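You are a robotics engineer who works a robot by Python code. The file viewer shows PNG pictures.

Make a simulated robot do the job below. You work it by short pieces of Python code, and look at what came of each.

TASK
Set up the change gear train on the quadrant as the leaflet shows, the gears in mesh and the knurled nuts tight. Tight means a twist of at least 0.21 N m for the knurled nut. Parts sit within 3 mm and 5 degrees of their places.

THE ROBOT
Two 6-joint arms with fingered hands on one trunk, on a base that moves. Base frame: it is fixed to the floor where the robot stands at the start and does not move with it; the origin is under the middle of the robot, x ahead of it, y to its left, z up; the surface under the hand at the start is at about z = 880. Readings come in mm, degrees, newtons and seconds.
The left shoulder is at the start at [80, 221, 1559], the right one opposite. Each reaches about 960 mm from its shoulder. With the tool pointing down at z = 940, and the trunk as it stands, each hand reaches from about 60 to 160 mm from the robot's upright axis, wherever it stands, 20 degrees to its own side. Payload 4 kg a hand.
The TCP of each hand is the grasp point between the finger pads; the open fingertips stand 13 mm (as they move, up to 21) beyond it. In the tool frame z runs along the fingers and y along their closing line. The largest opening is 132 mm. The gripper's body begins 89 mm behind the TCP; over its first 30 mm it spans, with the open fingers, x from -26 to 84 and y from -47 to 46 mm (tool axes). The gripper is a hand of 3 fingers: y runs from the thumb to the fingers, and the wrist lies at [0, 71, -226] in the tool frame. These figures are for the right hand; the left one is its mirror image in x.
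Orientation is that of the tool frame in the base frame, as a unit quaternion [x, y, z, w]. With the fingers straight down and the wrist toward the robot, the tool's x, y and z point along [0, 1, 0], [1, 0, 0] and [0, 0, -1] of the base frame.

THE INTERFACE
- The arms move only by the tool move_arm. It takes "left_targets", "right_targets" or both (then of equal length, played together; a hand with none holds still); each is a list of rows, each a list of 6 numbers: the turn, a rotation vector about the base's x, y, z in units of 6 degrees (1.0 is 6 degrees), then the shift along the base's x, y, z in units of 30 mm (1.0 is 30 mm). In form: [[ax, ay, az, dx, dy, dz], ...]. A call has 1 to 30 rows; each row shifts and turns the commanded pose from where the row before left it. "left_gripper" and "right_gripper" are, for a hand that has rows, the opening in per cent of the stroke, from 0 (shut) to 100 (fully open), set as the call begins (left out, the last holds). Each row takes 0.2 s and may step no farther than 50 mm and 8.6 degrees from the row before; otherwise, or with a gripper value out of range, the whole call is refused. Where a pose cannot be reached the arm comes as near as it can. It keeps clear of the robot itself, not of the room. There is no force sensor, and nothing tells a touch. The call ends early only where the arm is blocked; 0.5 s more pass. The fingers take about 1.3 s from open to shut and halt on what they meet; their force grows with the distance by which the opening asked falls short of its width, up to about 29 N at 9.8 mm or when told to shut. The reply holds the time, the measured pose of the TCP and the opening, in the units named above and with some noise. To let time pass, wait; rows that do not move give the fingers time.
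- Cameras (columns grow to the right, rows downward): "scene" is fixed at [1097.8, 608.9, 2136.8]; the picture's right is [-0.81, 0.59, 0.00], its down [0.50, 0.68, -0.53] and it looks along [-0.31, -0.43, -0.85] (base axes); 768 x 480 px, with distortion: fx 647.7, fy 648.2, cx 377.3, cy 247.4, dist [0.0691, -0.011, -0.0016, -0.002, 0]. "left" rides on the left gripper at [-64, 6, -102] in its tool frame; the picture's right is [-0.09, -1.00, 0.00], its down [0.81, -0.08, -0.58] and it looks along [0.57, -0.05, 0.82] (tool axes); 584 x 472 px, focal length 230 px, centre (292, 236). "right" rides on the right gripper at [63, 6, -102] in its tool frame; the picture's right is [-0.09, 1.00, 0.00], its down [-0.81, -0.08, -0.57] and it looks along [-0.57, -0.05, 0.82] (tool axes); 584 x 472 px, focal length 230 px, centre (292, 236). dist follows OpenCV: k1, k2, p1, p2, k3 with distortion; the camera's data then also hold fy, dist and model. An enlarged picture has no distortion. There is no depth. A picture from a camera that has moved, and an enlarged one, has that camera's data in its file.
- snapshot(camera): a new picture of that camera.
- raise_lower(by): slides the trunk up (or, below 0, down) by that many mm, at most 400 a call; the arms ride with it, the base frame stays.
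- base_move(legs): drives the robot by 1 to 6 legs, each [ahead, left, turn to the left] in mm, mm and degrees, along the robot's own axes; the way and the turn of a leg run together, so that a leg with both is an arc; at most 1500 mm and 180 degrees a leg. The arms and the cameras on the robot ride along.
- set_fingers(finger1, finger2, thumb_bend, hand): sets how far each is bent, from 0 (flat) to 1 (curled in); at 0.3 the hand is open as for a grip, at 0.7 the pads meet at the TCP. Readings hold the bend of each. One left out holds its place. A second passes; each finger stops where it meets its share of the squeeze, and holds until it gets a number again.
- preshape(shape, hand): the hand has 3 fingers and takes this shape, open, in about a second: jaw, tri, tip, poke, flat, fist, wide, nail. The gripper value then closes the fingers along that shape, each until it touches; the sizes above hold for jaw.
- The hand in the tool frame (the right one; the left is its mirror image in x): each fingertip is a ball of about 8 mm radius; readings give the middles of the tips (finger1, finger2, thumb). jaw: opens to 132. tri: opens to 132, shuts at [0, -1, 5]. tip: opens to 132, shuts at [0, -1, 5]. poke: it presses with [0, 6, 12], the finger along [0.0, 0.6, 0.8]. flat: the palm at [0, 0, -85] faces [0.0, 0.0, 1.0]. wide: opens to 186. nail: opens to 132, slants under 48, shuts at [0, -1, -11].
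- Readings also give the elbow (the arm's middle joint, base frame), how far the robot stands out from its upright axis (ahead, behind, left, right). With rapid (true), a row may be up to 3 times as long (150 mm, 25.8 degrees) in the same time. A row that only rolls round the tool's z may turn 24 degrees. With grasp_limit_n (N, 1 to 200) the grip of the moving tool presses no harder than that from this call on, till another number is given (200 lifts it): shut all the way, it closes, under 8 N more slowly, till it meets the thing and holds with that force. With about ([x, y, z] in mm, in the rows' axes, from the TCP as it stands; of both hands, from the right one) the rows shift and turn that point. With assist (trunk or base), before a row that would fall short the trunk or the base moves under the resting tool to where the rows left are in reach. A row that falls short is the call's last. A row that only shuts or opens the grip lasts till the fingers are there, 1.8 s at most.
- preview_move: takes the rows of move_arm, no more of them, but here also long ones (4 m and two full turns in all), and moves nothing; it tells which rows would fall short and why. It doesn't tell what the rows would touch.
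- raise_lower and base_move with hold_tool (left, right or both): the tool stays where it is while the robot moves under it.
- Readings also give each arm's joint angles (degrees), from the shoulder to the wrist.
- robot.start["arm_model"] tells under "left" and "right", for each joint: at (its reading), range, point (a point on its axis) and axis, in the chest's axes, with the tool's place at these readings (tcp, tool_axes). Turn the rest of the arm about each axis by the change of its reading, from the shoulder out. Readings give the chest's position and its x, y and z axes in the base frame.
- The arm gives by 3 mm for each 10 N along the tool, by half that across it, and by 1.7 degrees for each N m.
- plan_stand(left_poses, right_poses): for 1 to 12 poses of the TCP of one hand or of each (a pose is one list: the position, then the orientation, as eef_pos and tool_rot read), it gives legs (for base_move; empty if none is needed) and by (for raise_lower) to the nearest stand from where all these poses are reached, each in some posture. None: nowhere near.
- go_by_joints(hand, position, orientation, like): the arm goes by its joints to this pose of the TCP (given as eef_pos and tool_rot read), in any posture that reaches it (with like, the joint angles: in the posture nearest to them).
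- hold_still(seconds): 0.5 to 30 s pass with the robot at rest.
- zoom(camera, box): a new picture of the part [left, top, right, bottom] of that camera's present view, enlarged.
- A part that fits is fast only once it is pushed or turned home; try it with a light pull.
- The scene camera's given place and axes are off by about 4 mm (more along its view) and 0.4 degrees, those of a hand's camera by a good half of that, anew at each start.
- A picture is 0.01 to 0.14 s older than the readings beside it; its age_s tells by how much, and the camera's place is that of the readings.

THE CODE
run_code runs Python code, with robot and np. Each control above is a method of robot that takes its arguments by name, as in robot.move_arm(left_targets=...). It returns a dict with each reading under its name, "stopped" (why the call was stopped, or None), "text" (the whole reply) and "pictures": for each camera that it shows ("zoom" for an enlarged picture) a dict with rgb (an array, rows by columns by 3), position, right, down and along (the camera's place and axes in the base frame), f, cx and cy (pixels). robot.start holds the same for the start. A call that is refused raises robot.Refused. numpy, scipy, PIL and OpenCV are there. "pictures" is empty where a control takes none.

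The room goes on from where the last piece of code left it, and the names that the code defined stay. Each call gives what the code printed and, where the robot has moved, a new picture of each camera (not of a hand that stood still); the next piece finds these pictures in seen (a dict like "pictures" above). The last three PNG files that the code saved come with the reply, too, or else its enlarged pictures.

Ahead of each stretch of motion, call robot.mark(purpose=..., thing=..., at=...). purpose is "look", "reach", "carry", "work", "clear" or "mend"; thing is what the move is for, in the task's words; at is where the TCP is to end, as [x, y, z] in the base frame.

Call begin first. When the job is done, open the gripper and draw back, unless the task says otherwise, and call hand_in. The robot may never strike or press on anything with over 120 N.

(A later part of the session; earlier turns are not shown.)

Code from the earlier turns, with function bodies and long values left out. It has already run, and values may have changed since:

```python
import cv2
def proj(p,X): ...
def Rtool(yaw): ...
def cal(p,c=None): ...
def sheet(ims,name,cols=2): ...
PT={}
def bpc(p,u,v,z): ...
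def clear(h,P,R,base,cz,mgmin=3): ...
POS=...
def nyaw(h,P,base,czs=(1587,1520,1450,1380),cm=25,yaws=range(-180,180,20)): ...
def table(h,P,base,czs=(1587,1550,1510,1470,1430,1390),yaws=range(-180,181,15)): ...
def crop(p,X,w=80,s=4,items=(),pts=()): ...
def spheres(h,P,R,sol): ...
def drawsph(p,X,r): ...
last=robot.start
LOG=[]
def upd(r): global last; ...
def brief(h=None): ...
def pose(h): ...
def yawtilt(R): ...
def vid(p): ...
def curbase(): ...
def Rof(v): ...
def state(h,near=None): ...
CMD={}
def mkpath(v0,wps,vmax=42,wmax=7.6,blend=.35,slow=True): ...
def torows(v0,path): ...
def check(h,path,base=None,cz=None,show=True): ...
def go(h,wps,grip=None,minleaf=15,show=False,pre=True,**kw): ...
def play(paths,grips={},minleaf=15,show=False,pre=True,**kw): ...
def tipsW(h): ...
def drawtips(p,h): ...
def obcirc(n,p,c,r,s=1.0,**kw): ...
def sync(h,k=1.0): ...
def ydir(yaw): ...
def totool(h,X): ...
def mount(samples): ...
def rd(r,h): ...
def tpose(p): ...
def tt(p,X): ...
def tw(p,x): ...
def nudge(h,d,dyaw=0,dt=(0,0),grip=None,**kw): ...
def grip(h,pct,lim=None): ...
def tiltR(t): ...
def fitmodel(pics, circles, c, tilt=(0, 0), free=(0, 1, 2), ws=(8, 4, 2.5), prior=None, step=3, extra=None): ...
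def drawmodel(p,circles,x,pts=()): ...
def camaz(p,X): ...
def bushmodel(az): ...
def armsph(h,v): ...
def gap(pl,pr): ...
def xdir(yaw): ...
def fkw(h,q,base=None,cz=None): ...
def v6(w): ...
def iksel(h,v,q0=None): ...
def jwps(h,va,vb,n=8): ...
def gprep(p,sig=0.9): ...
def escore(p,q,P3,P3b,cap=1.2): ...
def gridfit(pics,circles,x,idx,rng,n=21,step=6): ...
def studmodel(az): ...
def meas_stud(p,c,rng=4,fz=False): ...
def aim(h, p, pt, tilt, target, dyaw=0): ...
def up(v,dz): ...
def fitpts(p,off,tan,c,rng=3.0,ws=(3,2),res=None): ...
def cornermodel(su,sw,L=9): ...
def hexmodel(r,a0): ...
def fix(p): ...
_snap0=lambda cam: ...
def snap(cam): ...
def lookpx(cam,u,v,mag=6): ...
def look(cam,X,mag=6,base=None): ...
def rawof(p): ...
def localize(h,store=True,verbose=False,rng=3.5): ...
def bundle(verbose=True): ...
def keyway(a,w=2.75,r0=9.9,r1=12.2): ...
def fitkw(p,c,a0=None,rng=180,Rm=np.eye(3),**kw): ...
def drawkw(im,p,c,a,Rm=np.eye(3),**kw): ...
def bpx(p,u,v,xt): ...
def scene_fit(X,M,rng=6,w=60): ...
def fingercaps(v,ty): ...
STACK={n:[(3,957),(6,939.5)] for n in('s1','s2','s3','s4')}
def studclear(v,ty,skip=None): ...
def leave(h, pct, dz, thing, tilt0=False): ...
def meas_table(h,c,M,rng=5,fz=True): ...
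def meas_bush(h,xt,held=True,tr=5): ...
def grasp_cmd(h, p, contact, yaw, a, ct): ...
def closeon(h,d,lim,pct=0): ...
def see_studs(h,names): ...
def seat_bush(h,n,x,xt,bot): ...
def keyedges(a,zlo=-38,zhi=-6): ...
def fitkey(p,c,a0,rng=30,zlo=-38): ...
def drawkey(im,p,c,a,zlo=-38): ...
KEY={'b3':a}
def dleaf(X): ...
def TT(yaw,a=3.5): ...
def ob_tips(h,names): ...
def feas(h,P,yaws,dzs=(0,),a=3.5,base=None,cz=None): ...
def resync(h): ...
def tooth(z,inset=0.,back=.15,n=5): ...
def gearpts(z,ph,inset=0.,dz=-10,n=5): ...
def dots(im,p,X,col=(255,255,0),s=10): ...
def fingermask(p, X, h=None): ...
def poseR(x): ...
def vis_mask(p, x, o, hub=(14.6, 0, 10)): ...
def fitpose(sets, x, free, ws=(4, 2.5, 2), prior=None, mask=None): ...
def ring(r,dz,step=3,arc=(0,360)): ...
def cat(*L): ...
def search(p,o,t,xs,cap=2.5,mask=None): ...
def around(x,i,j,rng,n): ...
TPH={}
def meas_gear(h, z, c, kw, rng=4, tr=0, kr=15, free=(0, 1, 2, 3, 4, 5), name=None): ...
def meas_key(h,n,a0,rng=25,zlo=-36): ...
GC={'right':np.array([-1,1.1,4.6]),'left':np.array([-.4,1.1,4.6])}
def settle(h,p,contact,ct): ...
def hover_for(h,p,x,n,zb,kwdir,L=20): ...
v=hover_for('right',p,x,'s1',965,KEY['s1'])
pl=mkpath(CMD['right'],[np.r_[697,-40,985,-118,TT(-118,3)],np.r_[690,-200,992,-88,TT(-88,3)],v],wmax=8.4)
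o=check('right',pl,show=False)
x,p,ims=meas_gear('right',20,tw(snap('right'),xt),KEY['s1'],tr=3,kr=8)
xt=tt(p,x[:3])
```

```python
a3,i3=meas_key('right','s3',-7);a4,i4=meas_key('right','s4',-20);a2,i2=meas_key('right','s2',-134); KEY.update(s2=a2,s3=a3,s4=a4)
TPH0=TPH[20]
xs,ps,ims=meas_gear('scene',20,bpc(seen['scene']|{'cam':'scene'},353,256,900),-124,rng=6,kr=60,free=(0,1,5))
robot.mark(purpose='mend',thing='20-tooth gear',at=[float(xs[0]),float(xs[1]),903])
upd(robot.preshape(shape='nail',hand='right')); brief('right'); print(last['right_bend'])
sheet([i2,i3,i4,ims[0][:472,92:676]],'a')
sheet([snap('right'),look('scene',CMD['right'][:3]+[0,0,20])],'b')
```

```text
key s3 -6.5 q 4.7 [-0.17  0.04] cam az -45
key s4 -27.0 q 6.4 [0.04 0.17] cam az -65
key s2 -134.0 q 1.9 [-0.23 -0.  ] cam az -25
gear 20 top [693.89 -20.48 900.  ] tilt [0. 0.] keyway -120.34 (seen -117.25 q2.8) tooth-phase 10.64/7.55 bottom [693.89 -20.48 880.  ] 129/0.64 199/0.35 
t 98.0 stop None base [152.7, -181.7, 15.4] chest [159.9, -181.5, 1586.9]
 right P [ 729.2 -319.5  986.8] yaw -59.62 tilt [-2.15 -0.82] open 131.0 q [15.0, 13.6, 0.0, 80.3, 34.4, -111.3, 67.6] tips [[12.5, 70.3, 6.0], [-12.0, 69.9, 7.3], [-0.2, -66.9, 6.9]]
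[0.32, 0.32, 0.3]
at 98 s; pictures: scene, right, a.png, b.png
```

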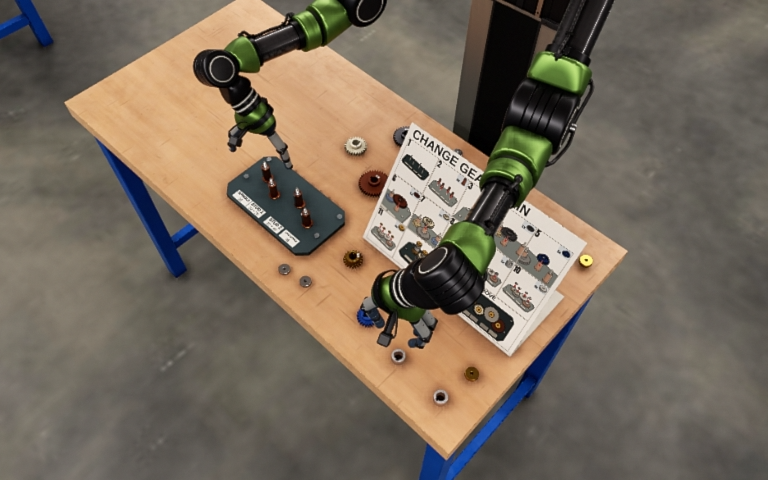

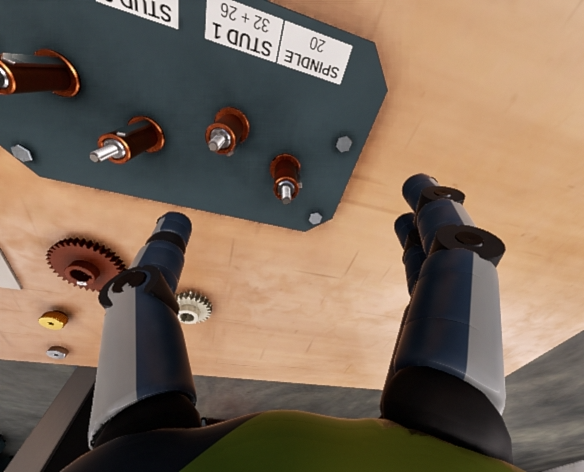

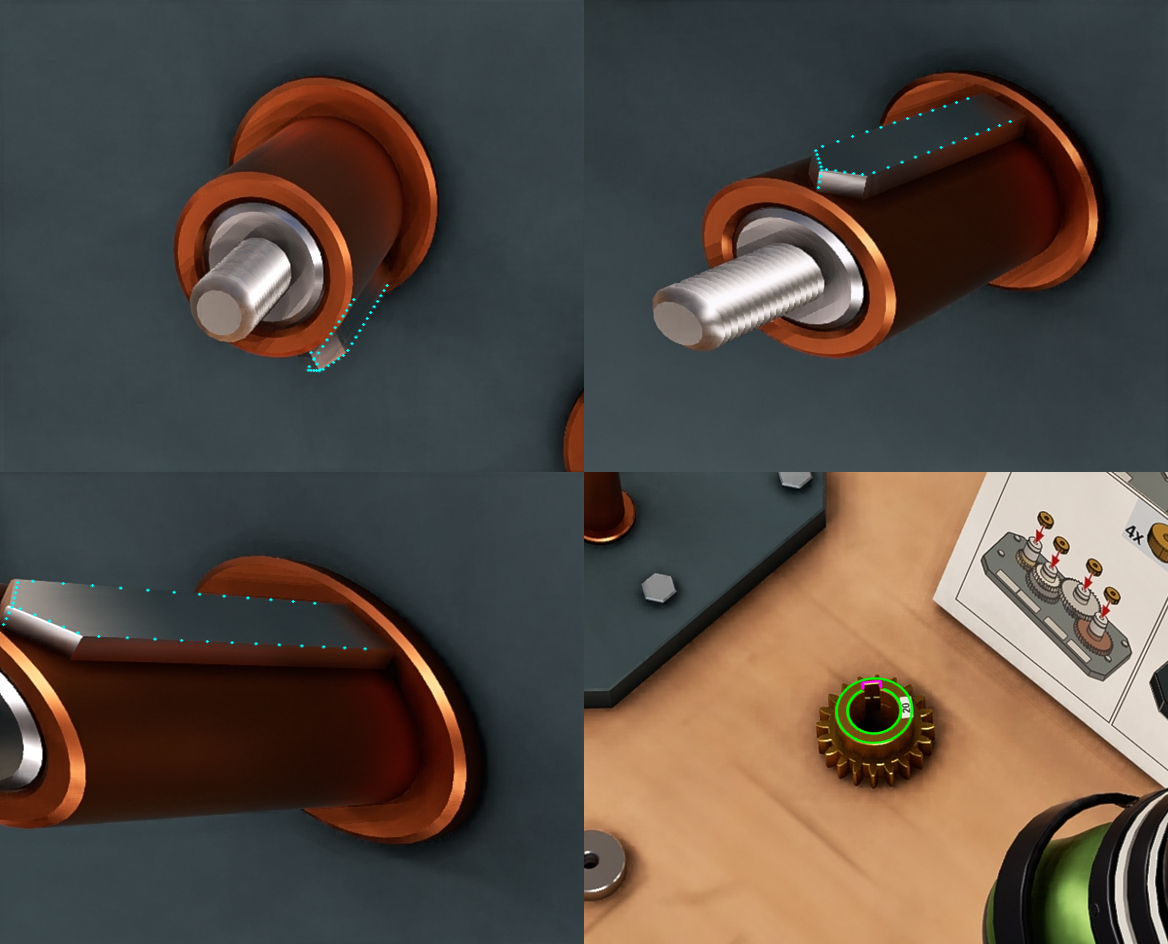

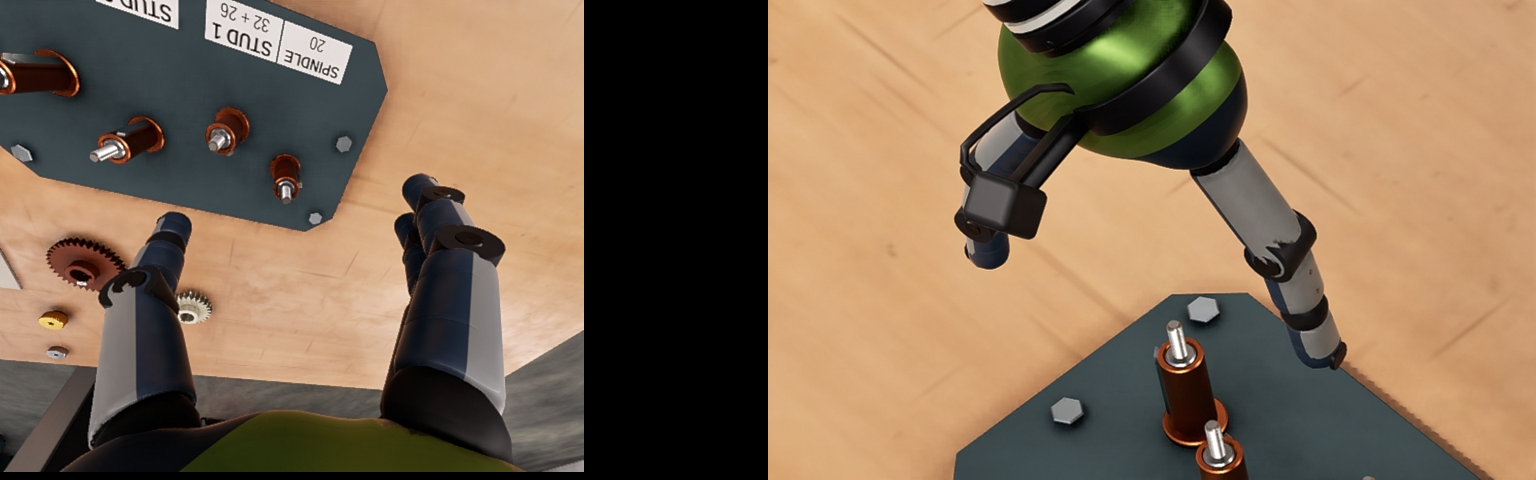

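```python
POS['g20']=xs[:3]
yw=-122; vh=np.r_[POS['g20'][:2],935,yw,0,0]
pl=mkpath(CMD['right'],[np.r_[700,-150,987,-100,0,0],np.r_[vh[0],vh[1]-8,965,yw,0,0],vh],wmax=8.4); o=check('right',pl,show=False); print([(round(m),round(c)) for v,q,m,c in o])
play({'right':pl},{'right':30}); print(last['right_bend'])
p3=lookpx('right',292,225,3); im=drawsph(p3,[tw(p3,t) for t in last['right_fingertips']],[8,8,8])
pl_=look('left',vh[:3]+[0,0,10]); sheet([im,pl_],'a'); sheet([look('scene',vh[:3]+[0,0,10])],'b')
```

```text
[(7, 217), (13, 190), (21, 166), (28, 146), (36, 128), (44, 108), (38, 86), (26, 69), (18, 58), (19, 51)]
right t 100.6 cmd [ 693.89  -20.48  935.   -122.      0.      0.  ] err [ 4.01  0.78 -1.5  -0.05 -0.08  0.14] open 39.8 cz 1586.8 tips [[11.5, 28.7, -10.8], [-12.2, 27.3, -10.6], [0.4, -29.1, -11.4]]
[0.62, 0.62, 0.48]
at 101 s; pictures: scene, right, a.png, b.png
```

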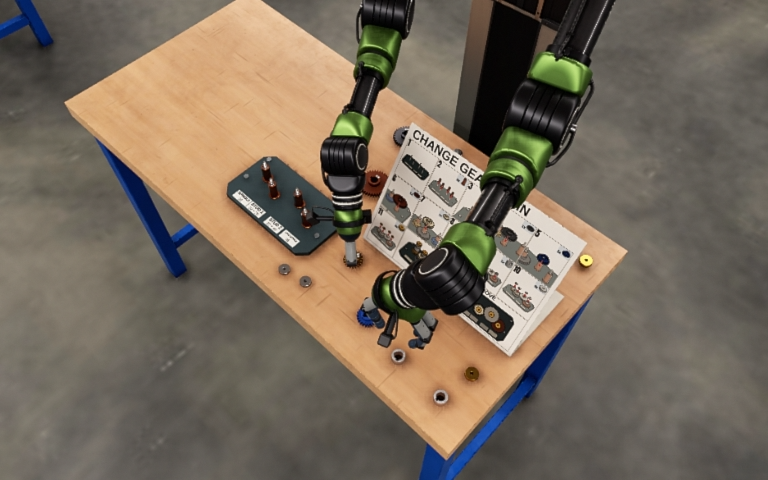

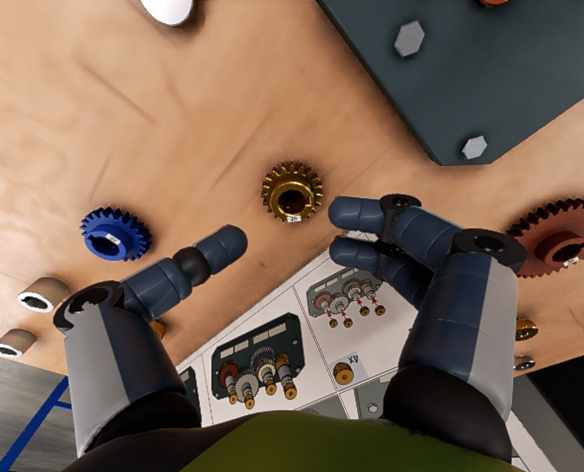

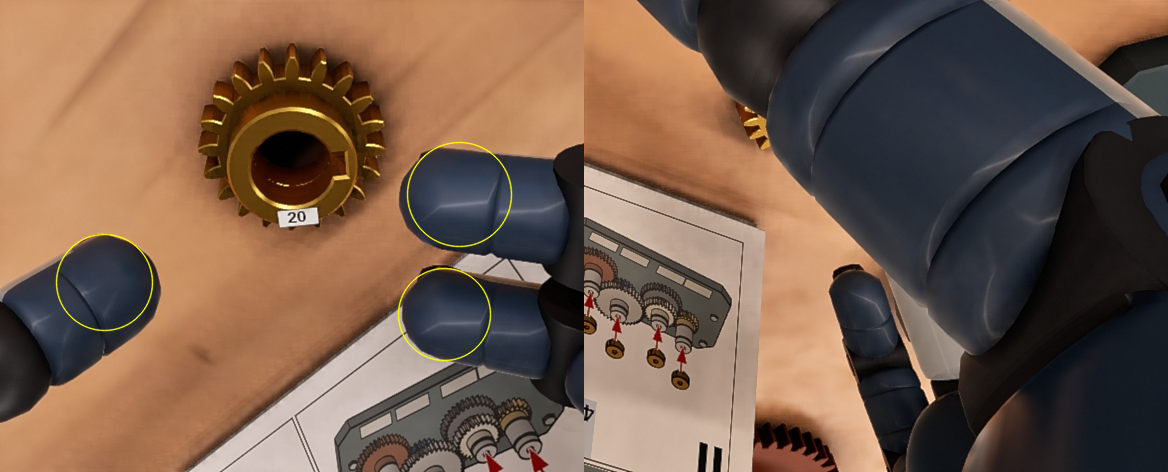

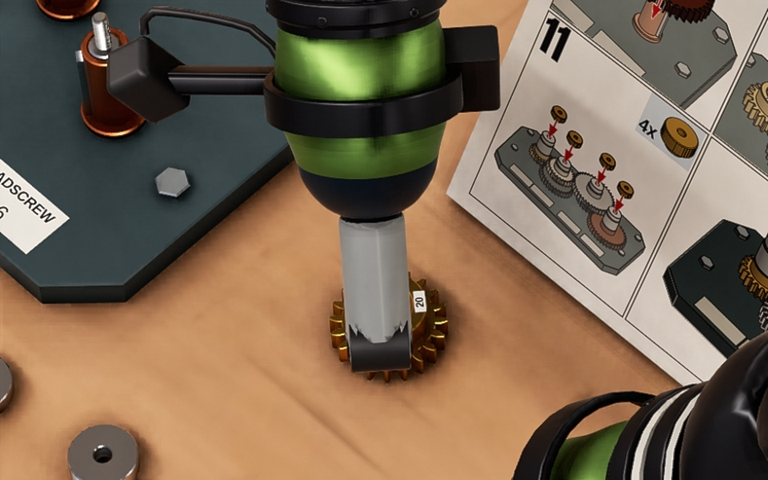

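```python
b=snap('right')
print('finger J2',bpx(b,400,201,21),'J1',bpx(b,490,243,22),'thumb J2',bpx(b,190,267,0),'J1',bpx(b,88,303,11))
a=lookpx('right',365,235,6); c_=lookpx('right',215,250,6); d_=lookpx('left',385,265,6); e_=lookpx('left',400,300,3)
sheet([a,c_,d_,e_],'a')
```

```text
finger J2 [ 21.    46.01 -22.83] J1 [ 22.    58.75 -52.97] thumb J2 [  0.   -42.99 -28.73] J1 [ 11.   -62.74 -55.54]
at 101 s; pictures: a.png
```

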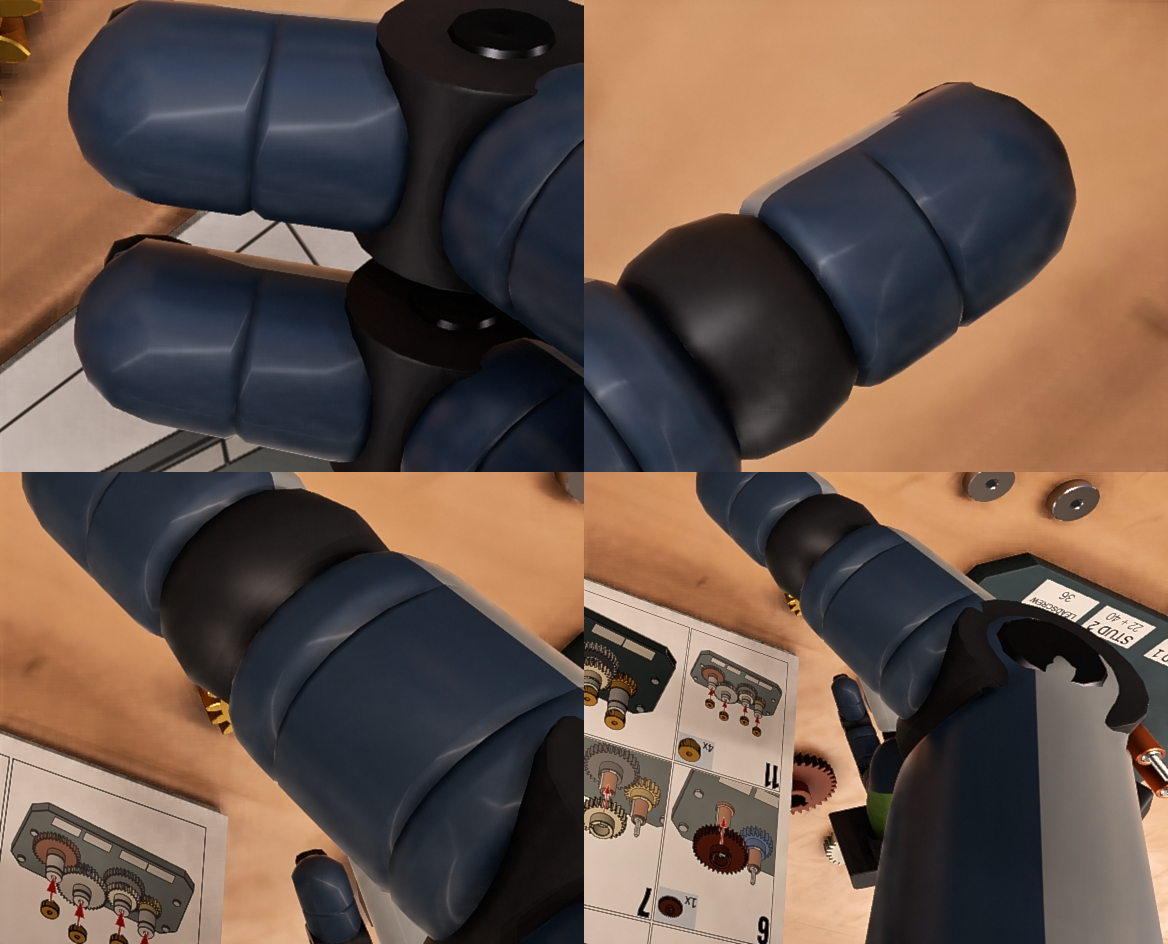

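```python
def fingerpts(T,nail):
    S=[];r=[]
    for t in np.array(T,float):
        sg=np.sign(t[1]); ty=abs(t[1]); th=abs(t[0])<6
        if nail: j2=[t[0],sg*(ty+(14.5 if th else 18.5)),-29 if th else -22.5]; j1=[t[0],sg*((62.7 if th else 58.7)-(28.5-ty)*.6),-54]
        else: j2=[t[0],sg*(ty+16),-13]; j1=[t[0],sg*(41+(ty-11)*.62),-48]
        j0=[t[0],sg*38,-95]
        for a,b,rr in[(t,j2,8.8),(j2,j1,11),(j1,j0,13)]:
            for k in np.linspace(0,1,9): S.append(np.array(a)*(1-k)+np.array(b)*k); r.append(rr)
    return np.array(S),np.array(r)
def fingermask(p,X,h=None):
    h=p['cam']
    if h=='scene': return np.ones(len(X),bool)
    S,r=fingerpts(last[h+'_fingertips'],last[h+'_shape']=='nail'); r=r+.9
    P,R=tpose(p); S=P+S@R.T; o=cal(p)['position']; d=X-o; L=np.linalg.norm(d,axis=1); d/=L[:,None]
    t=d@(S-o).T; dist=np.sqrt(np.maximum(((S-o)**2).sum(1)[None]-t*t,0))
    return ~((dist<r)&(t<L[:,None]+6)).any(1)
def studclear(v,ty,skip=None,nail=True,tt_=None):
    z=-11 if nail else 5; S,r=fingerpts([[12,ty,z],[-12,ty,z],[0,-(tt_ or ty+1.5),z]],nail); X=np.array(v[:3])+S@Rof(v).T; out={}
    for n,L in STACK.items():
        if n==skip: continue
        d=np.linalg.norm(X[:,:2]-PT[n][:2],axis=1)
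        out[n]=round(float(min((np.hypot(np.maximum(d-R_,0),np.maximum(X[:,2]-zt,0))-r).min() for R_,zt in L)),1)
    return out
x,p,ims=meas_gear('right',20,POS['g20'],-120,rng=5,free=(0,1,2,5))
NC={'right':np.array([-1,1.2,-11.]),'left':np.array([-.4,1.2,-11.])}
v=grasp_cmd('right',p,x[:3]+[0,0,2.5],-122,0,NC['right']); print(v)
go('right',[up(v,12),v],grip=23.5,vmax=20)
x,p,ims=meas_gear('right',20,tw(snap('right'),NC['right']+[0,0,2.5]),x[5],free=(0,1,2,5),kr=5)
F0=lookpx('right',292,232,3.5); sheet([ims[0],F0],'a')
print('tips over disc',[round(tw(p,t)[2]-(x[2]-10),2) for t in last['right_fingertips']],'radius',[round(np.linalg.norm((tw(p,t)-x[:3])[:2]),1) for t in last['right_fingertips']])
```

```text
gear 20 top [691.78 -18.69 900.51] tilt [0. 0.] keyway -120.21 (seen -120.25 q3.4) tooth-phase 10.64/10.68 bottom [691.78 -18.69 880.51] 195/0.24 182/0.29 tool [-4.78  1.59 34.01] TCP [696.82 -19.78 934.51]
[ 690.34  -18.9   892.5  -122.      0.     -0.  ]
right t 102.1 cmd [ 690.34  -18.9   892.5  -122.      0.     -0.  ] err [ 1.46  0.8  -2.5  -0.05 -0.08  0.14] open 30.5 cz 1586.8 tips [[11.8, 23.5, -11.1], [-11.6, 22.7, -10.7], [-0.2, -24.2, -12.0]]
gear 20 top [691.81 -17.84 900.3 ] tilt [0. 0.] keyway -120.16 (seen -120.46 q2.1) tooth-phase 10.64/10.94 bottom [691.81 -17.84 880.3 ] 187/0.24 119/0.26 tool [  1.01   0.09 -10.21] TCP [690.96 -17.23 890.09]
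tips over disc [np.float64(10.91), np.float64(10.58), np.float64(11.74)] radius [np.float64(25.8), np.float64(25.9), np.float64(24.3)]
at 102 s; pictures: scene, right, a.png
```

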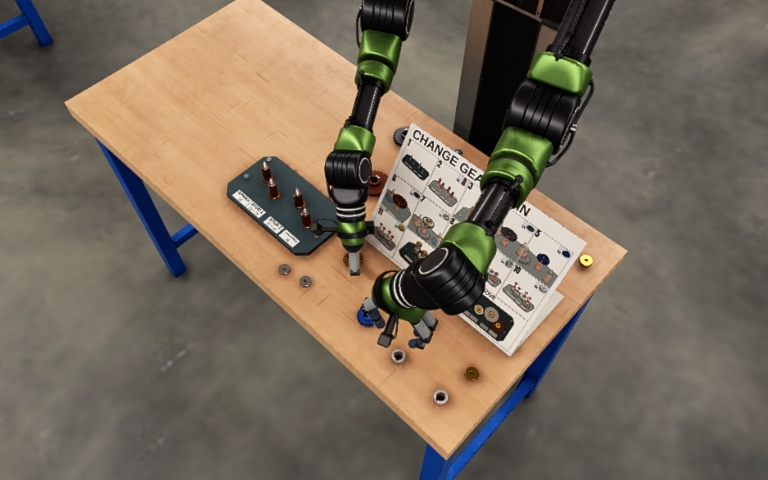

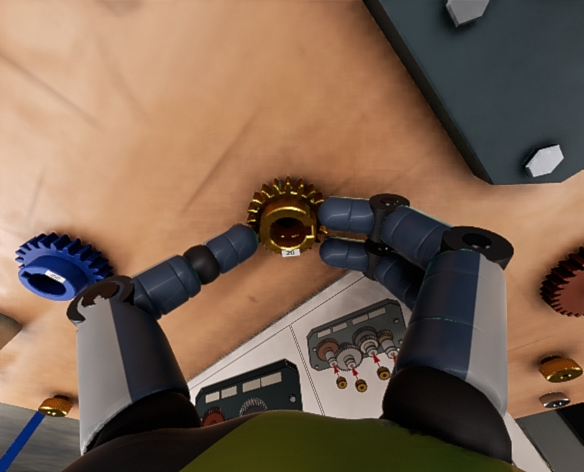

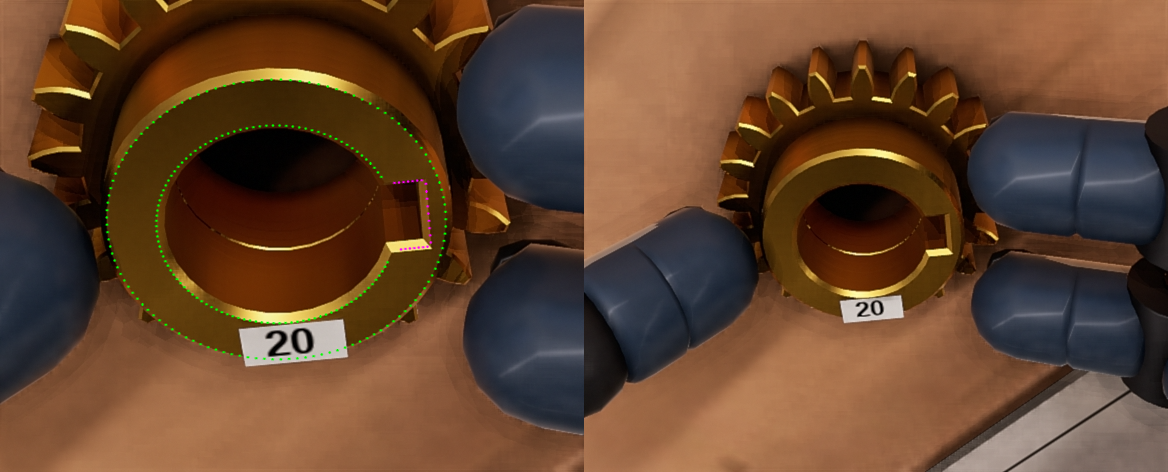

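```python
def fingershift(A,B):
    out=[]
    for t in last[A['cam']+'_fingertips']:
        u,v=proj(cal(A),tw(A,np.array(t)+[0,np.sign(t[1])*4,-3])); u,v=int(u),int(v); w=42
        a=cv2.cvtColor(A['rgb'],cv2.COLOR_RGB2GRAY)[v-w:v+w,u-w:u+w].astype(np.float32); b=cv2.cvtColor(B['rgb'],cv2.COLOR_RGB2GRAY)[v-w:v+w,u-w:u+w].astype(np.float32)
        try:
            M=np.eye(2,3,dtype=np.float32); cv2.findTransformECC(a,b,M,cv2.MOTION_TRANSLATION); out.append(M[:,2].round(1).tolist())
        except Exception as e: out.append(None)
    return out
R=Rof(CMD['right']); nudge('right',R@[1.6,-.7,1.8])
x,p,ims=meas_gear('right',20,tw(snap('right'),NC['right']+[0,0,-1]),x[5],free=(0,1,2,5),kr=5)
F1=lookpx('right',292,232,3.5); print(fingershift(F0,F1)); sheet([F0,F1],'a')
print('tips over disc',[round(tw(p,t)[2]-(x[2]-10),2) for t in last['right_fingertips']],'radius',[round(np.linalg.norm((tw(p,t)-x[:3])[:2]),1) for t in last['right_fingertips']])
```

```text
right t 102.8 cmd [ 692.06  -19.16  890.7  -122.      0.      0.  ] err [ 1.44  0.76 -2.5  -0.05 -0.08  0.14] open 30.5 cz 1586.8 tips [[11.8, 23.5, -11.1], [-11.6, 22.7, -10.7], [-0.2, -24.2, -12.0]]
gear 20 top [692.98 -17.28 900.25] tilt [0. 0.] keyway -120.20 (seen -120.66 q2.1) tooth-phase 10.64/11.10 bottom [692.98 -17.28 880.25] 183/0.25 98/0.27 tool [ -0.2    0.99 -11.72] TCP [693.64 -16.55 888.53]
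[[0.30000001192092896, -0.10000000149011612], [1.2000000476837158, -0.20000000298023224], [-0.5, -0.20000000298023224]]
tips over disc [np.float64(9.4), np.float64(9.05), np.float64(10.24)] radius [np.float64(25.5), np.float64(24.5), np.float64(25.2)]
at 103 s; pictures: scene, a.png
```

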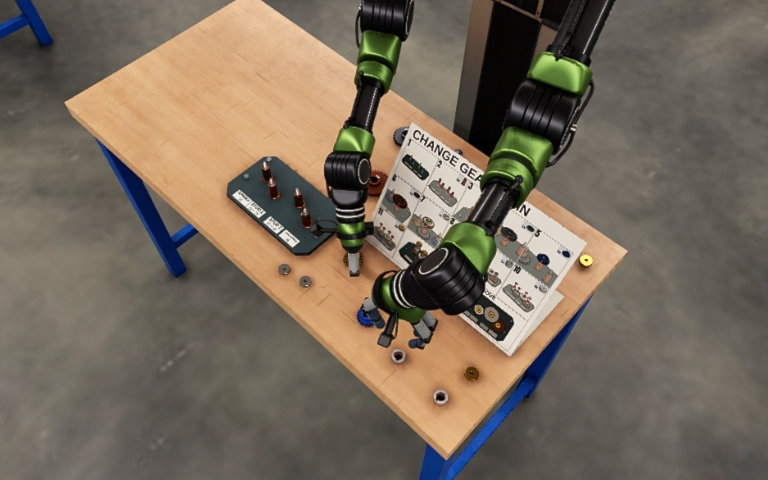

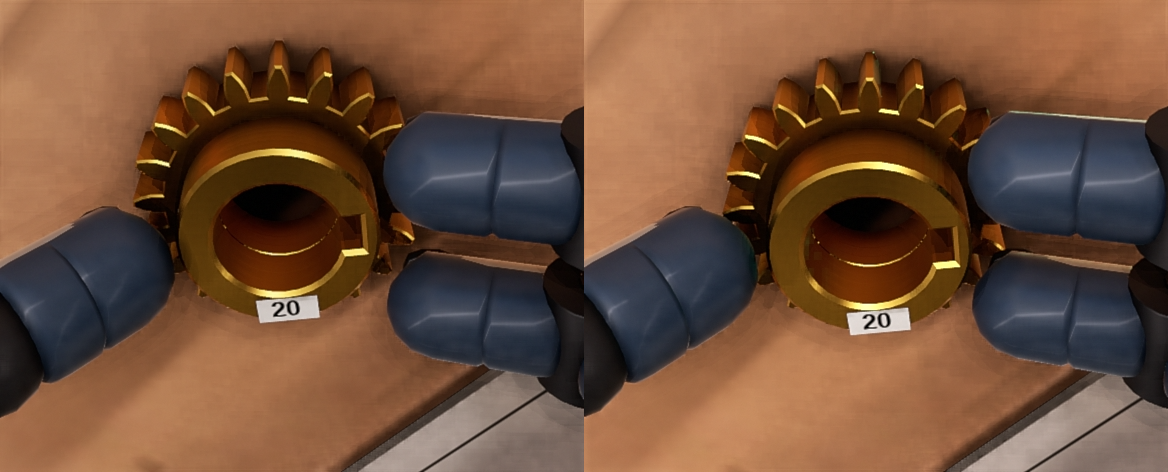

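```python
def tipinfo(h,p,x):
    R=poseR(x); L=np.array([R.T@(tw(p,t)-x[:3]) for t in last[h+'_fingertips']]); print('tips below top',(-L[:,2]).round(1),'radius',np.linalg.norm(L[:,:2],axis=1).round(1))
grip('right',0,10)
x,p,ims=meas_gear('right',20,tw(snap('right'),NC['right']+[0,0,-1]),x[5],tr=3,kr=5); xt=tt(p,x[:3]); tipinfo('right',p,x)
sheet([ims[0],lookpx('right',292,232,3.5)],'a')
```

```text
grip t 104.3 23.0 [[12.2, 20.1, -11.0], [-12.3, 20.0, -11.0], [-0.2, -20.6, -12.8]] None
gear 20 top [692.27 -17.92 900.6 ] tilt [-0.52  0.08] keyway -121.15 (seen -121.95 q1.9) tooth-phase 10.64/11.44 bottom [692.25 -18.1  880.6 ] 143/0.23 84/0.25 tool [ -0.4    1.98 -11.67] TCP [693.64 -16.44 888.93]
tips below top [ 0.9  0.8 -1.3] radius [22.1 21.6 22.6]
at 104 s; pictures: scene, right, a.png
```

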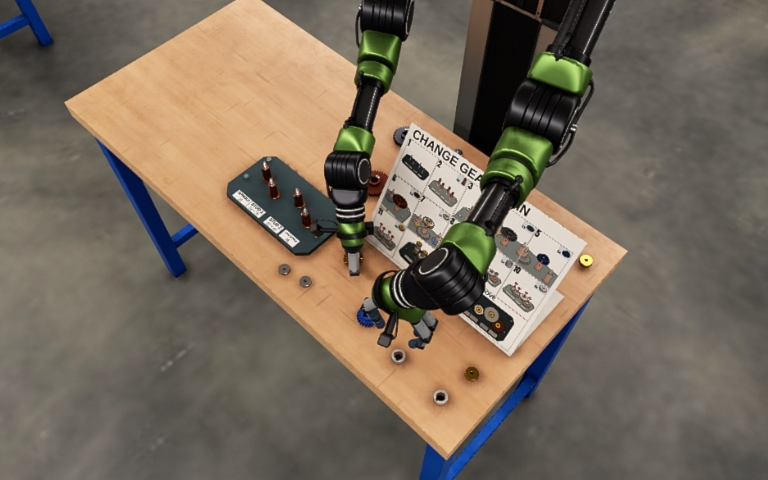

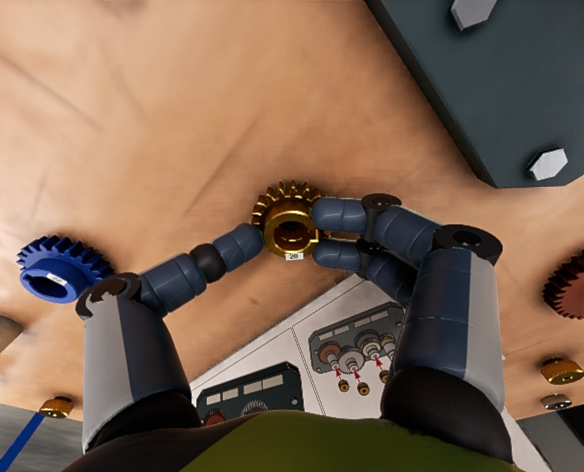

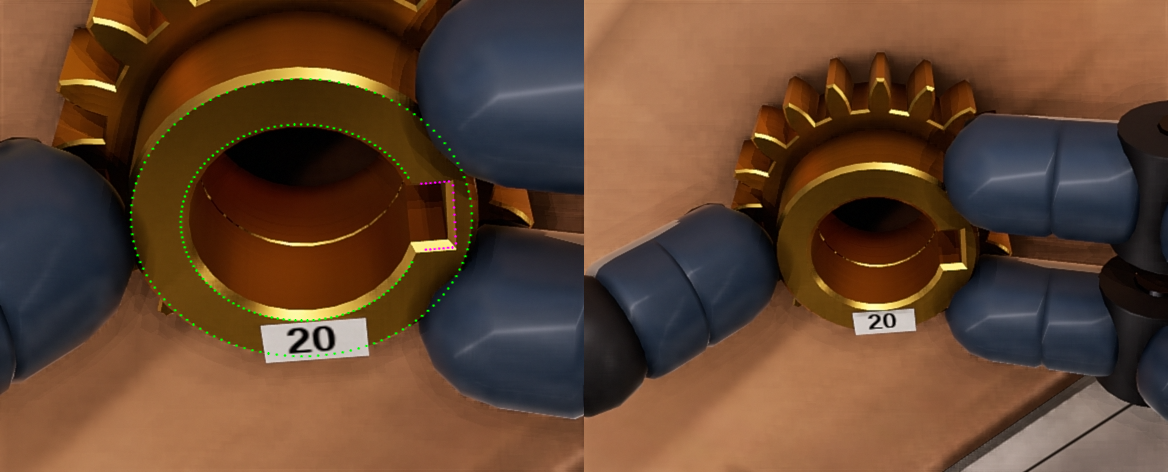

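```python
robot.mark(purpose='carry',thing='20-tooth gear',at=[730,-319,907])
v=CMD['right'].copy()
play({'right':np.array([v,up(v,3),up(v,8),up(v,14)])},pre=False)
x,p,ims=meas_gear('right',20,tw(snap('right'),xt),x[5],tr=4,kr=8); xt=tt(p,x[:3]); tipinfo('right',p,x); F0=lookpx('right',292,232,3.5)
upd(robot.hold_still(seconds=1.5))
x,p,ims=meas_gear('right',20,tw(snap('right'),xt),x[5],tr=4,kr=8); xt=tt(p,x[:3]); tipinfo('right',p,x); F1=lookpx('right',292,232,3.5)
print(fingershift(F0,F1)); sheet([F0,F1],'a')
```

```text
right t 105.6 cmd [ 692.06  -19.16  904.7  -122.      0.      0.  ] err [ 0.84 -2.24 -3.2  -0.05 -0.08  0.14] open 23.2 cz 1586.8 tips [[12.2, 20.1, -11.0], [-12.3, 20.0, -11.0], [-0.2, -20.6, -12.8]]
gear 20 top [690.22 -20.47 916.41] tilt [-0.88  0.23] keyway -121.12 (seen -122.15 q2.3) tooth-phase 10.64/11.67 bottom [690.14 -20.78 896.42] 150/0.25 78/0.27 tool [ -0.4    2.1  -11.68] TCP [691.62 -18.92 904.73]
tips below top [ 1.   0.8 -1.4] radius [22.  21.5 22.7]
gear 20 top [690.32 -20.24 916.61] tilt [-0.84  0.18] keyway -121.15 (seen -122.12 q2.2) tooth-phase 10.64/11.61 bottom [690.25 -20.53 896.61] 151/0.24 76/0.26 tool [ -0.4    2.09 -11.66] TCP [691.73 -18.69 904.93]
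tips below top [ 1.   0.8 -1.4] radius [22.  21.5 22.7]
[[-0.10000000149011612, 0.0], [-0.10000000149011612, 0.0], [-0.0, -0.0]]
at 107 s; pictures: scene, right, a.png
```

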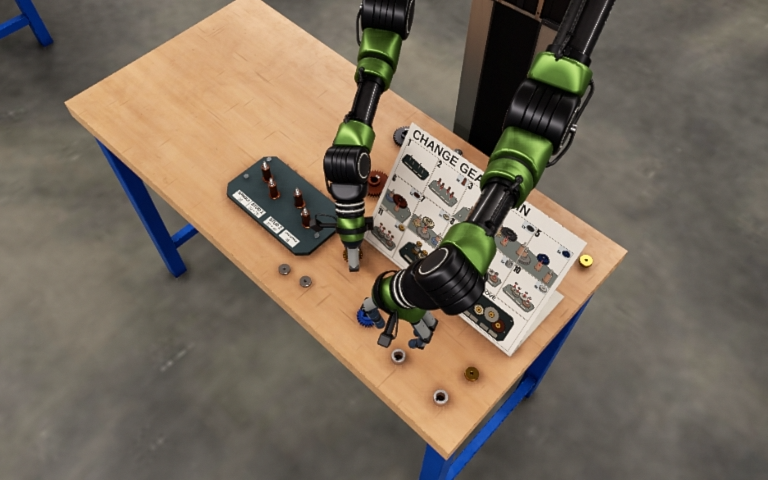

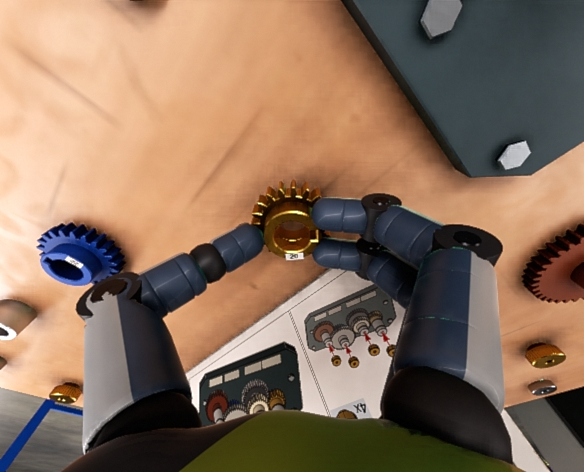

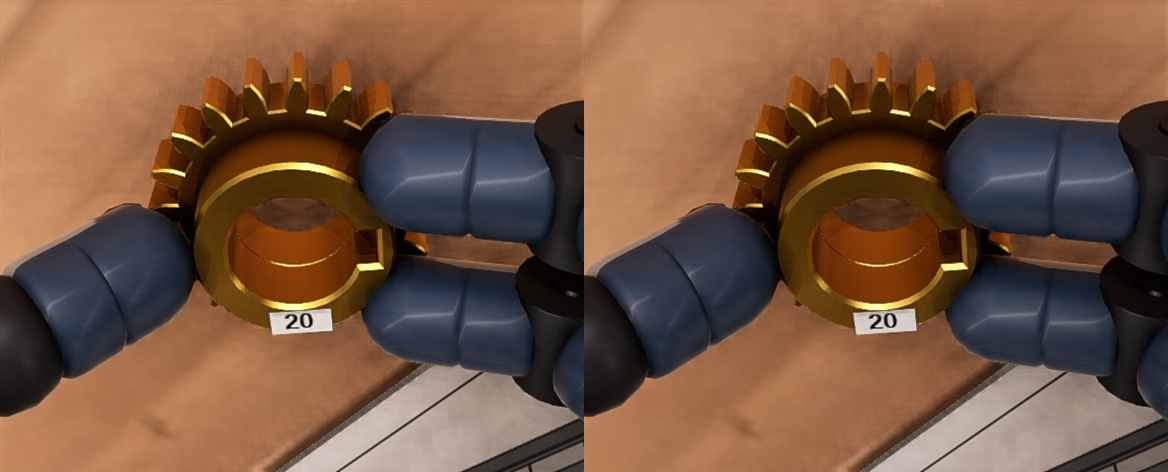

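```python
TPH[20]=11.1
def mkpath(v0,wps,vmax=42,wmax=7.6,blend=.35,slow=True,ramp=0):
    W=[np.array(v0,float)]+[np.r_[np.array(w,float),np.zeros(6-len(w))] for w in wps]
    def cost(d): return max(np.linalg.norm(d[:3])/vmax,np.linalg.norm(d[3:])/wmax)
    pts=[W[0]]
    for i in range(1,len(W)-1):
        ca,cb=cost(W[i]-W[i-1]),cost(W[i+1]-W[i]); m=blend*min(ca,cb)
        a=W[i]+(W[i-1]-W[i])*m/max(ca,1e-9); b=W[i]+(W[i+1]-W[i])*m/max(cb,1e-9)
        for t in np.linspace(0,1,9): pts.append((1-t)**2*a+2*t*(1-t)*W[i]+t*t*b)
    pts.append(W[-1]); pts=np.array(pts); s=np.r_[0,np.cumsum([cost(d)+1e-9 for d in np.diff(pts,axis=0)])]
    T=s[-1]
    if ramp:
        n=int(np.ceil(T+ramp)); k=np.arange(n); w=np.minimum(1,np.minimum(k+1,n-k)/(ramp+1))
    elif slow and T>1.2:
        n=int(np.ceil(T+1.1)); w=np.ones(n); w[0]=.55;w[-1]=.35
    else: n=max(1,int(np.ceil(T))); w=np.ones(n)
    ss=np.cumsum(w)/w.sum()*T
    return np.array([[np.interp(x,s,pts[:,k]) for k in range(6)] for x in ss])
def short(h,pl):
    o=check(h,pl,show=False); print(len(pl),'rows; min margin',min(-99 if m is None else round(m) for v,q,m,c in o),'min leaf',min(round(c) for v,q,m,c in o if c is not None),'gap',min(g for g in (gap(pl,[CMD['right']]) if h=='left' else gap([CMD['left']],pl)) if g is not None))
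resync('right'); x[5]-=.45; v=hover_for('right',p,x,'s1',965,KEY['s1']); print(v)
pl=mkpath(CMD['right'],[np.r_[688,-55,972,-116,0,0],np.r_[680,-200,978,-88,0,0],v],vmax=32,wmax=7,blend=.45,ramp=3); short('right',pl)
play({'right':pl})
localize('right',rng=4.5); resync('right')
x,p,ims=meas_gear('right',20,tw(snap('right'),xt),KEY['s1'],tr=3,kr=8); sheet(ims,'a'); xt=tt(p,x[:3]); print(PT['s1'])
```

```text
[ 729.36 -317.29  973.36  -61.4     0.57    0.65]
14 rows; min margin 5 min leaf 37 gap 239
right t 111.5 cmd [ 729.36 -317.29  973.36  -61.4     0.57    0.65] err [ 1.84  0.29 -0.76  0.    0.32  0.05] open 0.0 cz 1586.8 tips [[12.4, 4.7, -11.2], [-11.5, 3.6, -10.8], [-1.1, -4.4, -12.6]]
localize right n 3 dv [ 0.95  0.43 -0.78  0.   -0.01  0.06] px {'l0a': 0.5, 'l1a': 0.1, 'l2a': 0.2}
Traceback (most recent call last):
  File "code93", line 26, in <module>
    x,p,ims=meas_gear('right',20,tw(snap('right'),xt),KEY['s1'],tr=3,kr=8); sheet(ims,'a'); xt=tt(p,x[:3]); print(PT['s1'])
            ~~~~~~~~~^^^^^^^^^^^^^^^^^^^^^^^^^^^^^^^^^^^^^^^^^^^^^^^^^^^^^
  File "code80", line 54, in meas_gear
    x,_=search(p,o,t,around(x,0,1,rng,int(rng*7)|1),1.2); x,_=fitpose([(p,*HUB,1)],x,(0,1,2) if 2 in free else (0,1),(5,3))
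                                                              ~~~~~~~^^^^^^^^^^^^^^^^^^^^^^^^^^^^^^^^^^^^^^^^^^^^^^^^^^^^^^
  File "code80", line 34, in fitpose
    s=least_squares(f,x[free],loss='cauchy',f_scale=max(.45,w/5)); x[free]=s.x
  File "code80", line 33, in f
    return np.concatenate(r+([prior(y)] if prior else []))
           ~~~~~~~~~~~~~~^^^^^^^^^^^^^^^^^^^^^^^^^^^^^^^^^
ValueError: need at least one array to concatenate
at 113 s; pictures: scene, right, 660_zoom.png, 664_zoom.png, 665_zoom.png
```

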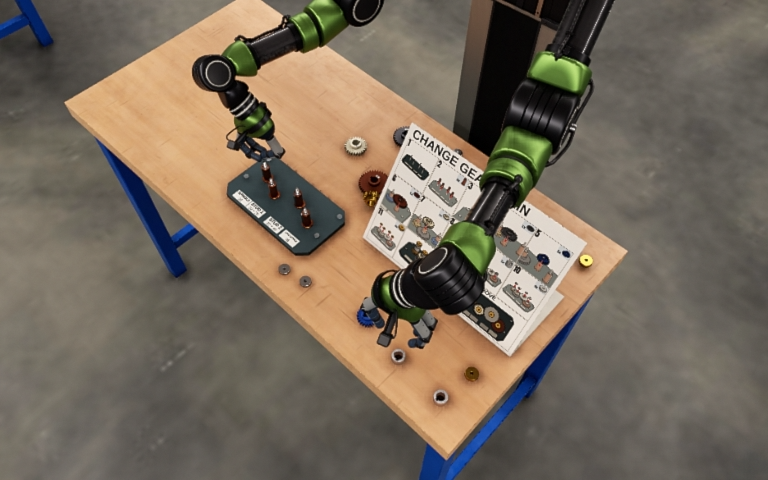

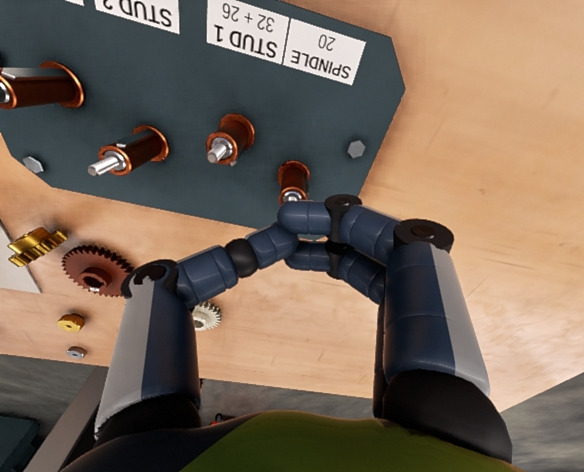

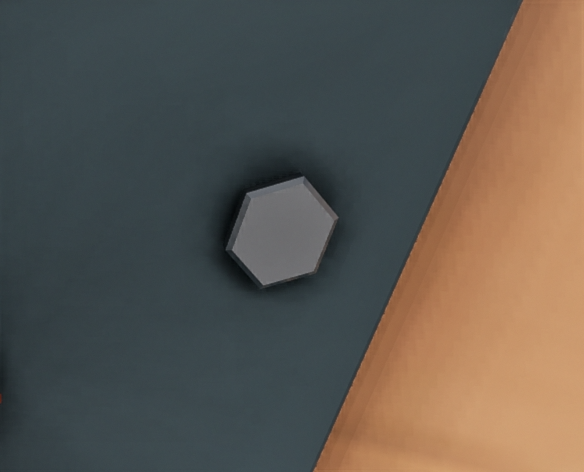

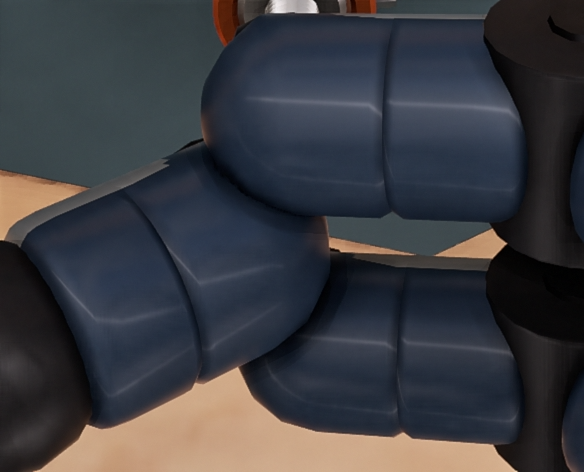

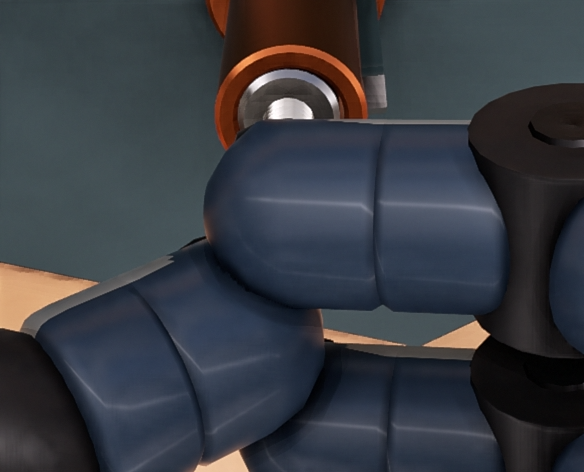

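```python
a=lookpx('scene',372,195); b=lookpx('right',45,250,5); c_=look('left',[565,-120,895])
sheet([crop(a,[565,-120,895],w=130,s=3)],'a'); sheet([b,c_],'b')
print([ (r['time_s'],r['right_opening'],r['right_bend']) for r in LOG[-14:]])
```

```text
[(88.8, 46.1, [0.56, 0.56, 0.56]), (90.4, 46.1, [0.56, 0.56, 0.56]), (91.1, 46.1, [0.56, 0.56, 0.56]), (92.5, 29.5, [0.63, 0.63, 0.6]), (94.1, 28.7, [0.63, 0.63, 0.61]), (97.1, 0.0, [0.72, 0.72, 0.72]), (98.0, 131.0, [0.32, 0.32, 0.3]), (100.6, 39.8, [0.62, 0.62, 0.48]), (102.1, 30.5, [0.66, 0.66, 0.48]), (102.8, 30.5, [0.66, 0.65, 0.48]), (104.3, 23.0, [0.68, 0.69, 0.48]), (105.6, 23.2, [0.68, 0.69, 0.48]), (107.1, 23.2, [0.68, 0.69, 0.48]), (111.5, 0.0, [0.76, 0.76, 0.62])]
at 116 s; pictures: a.png, b.png
```

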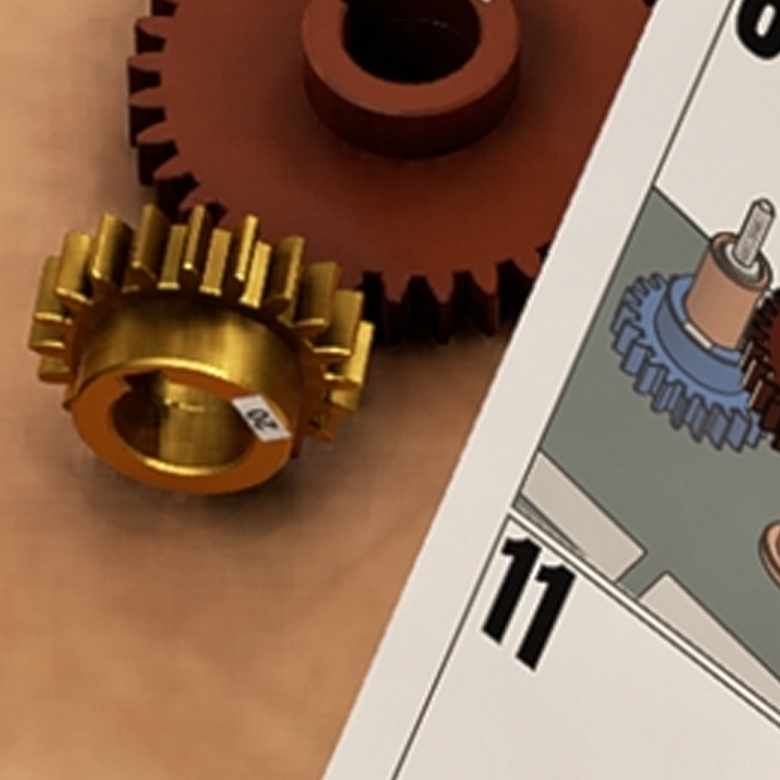

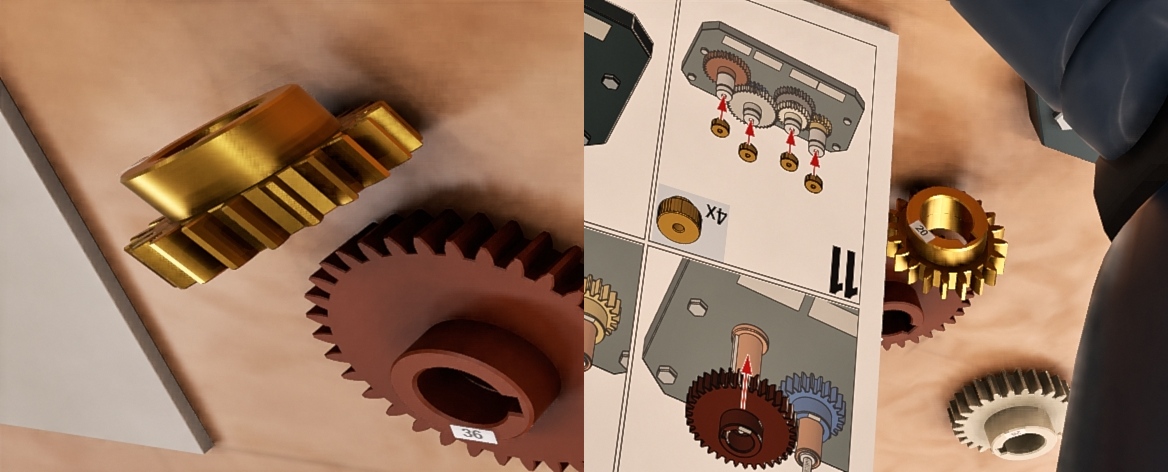

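```python
a=crop(lookpx('scene',372,195),[565,-120,895],w=130,s=3); b=lookpx('right',45,250,6); c_=look('left',[575,-110,900])
c_=crop(c_,[575,-110,900],w=110,s=3)
sheet([a,c_],'a'); sheet([b],'b'); print(last['time_s'])
```

```text
111.5
at 118 s; pictures: a.png, b.png
```

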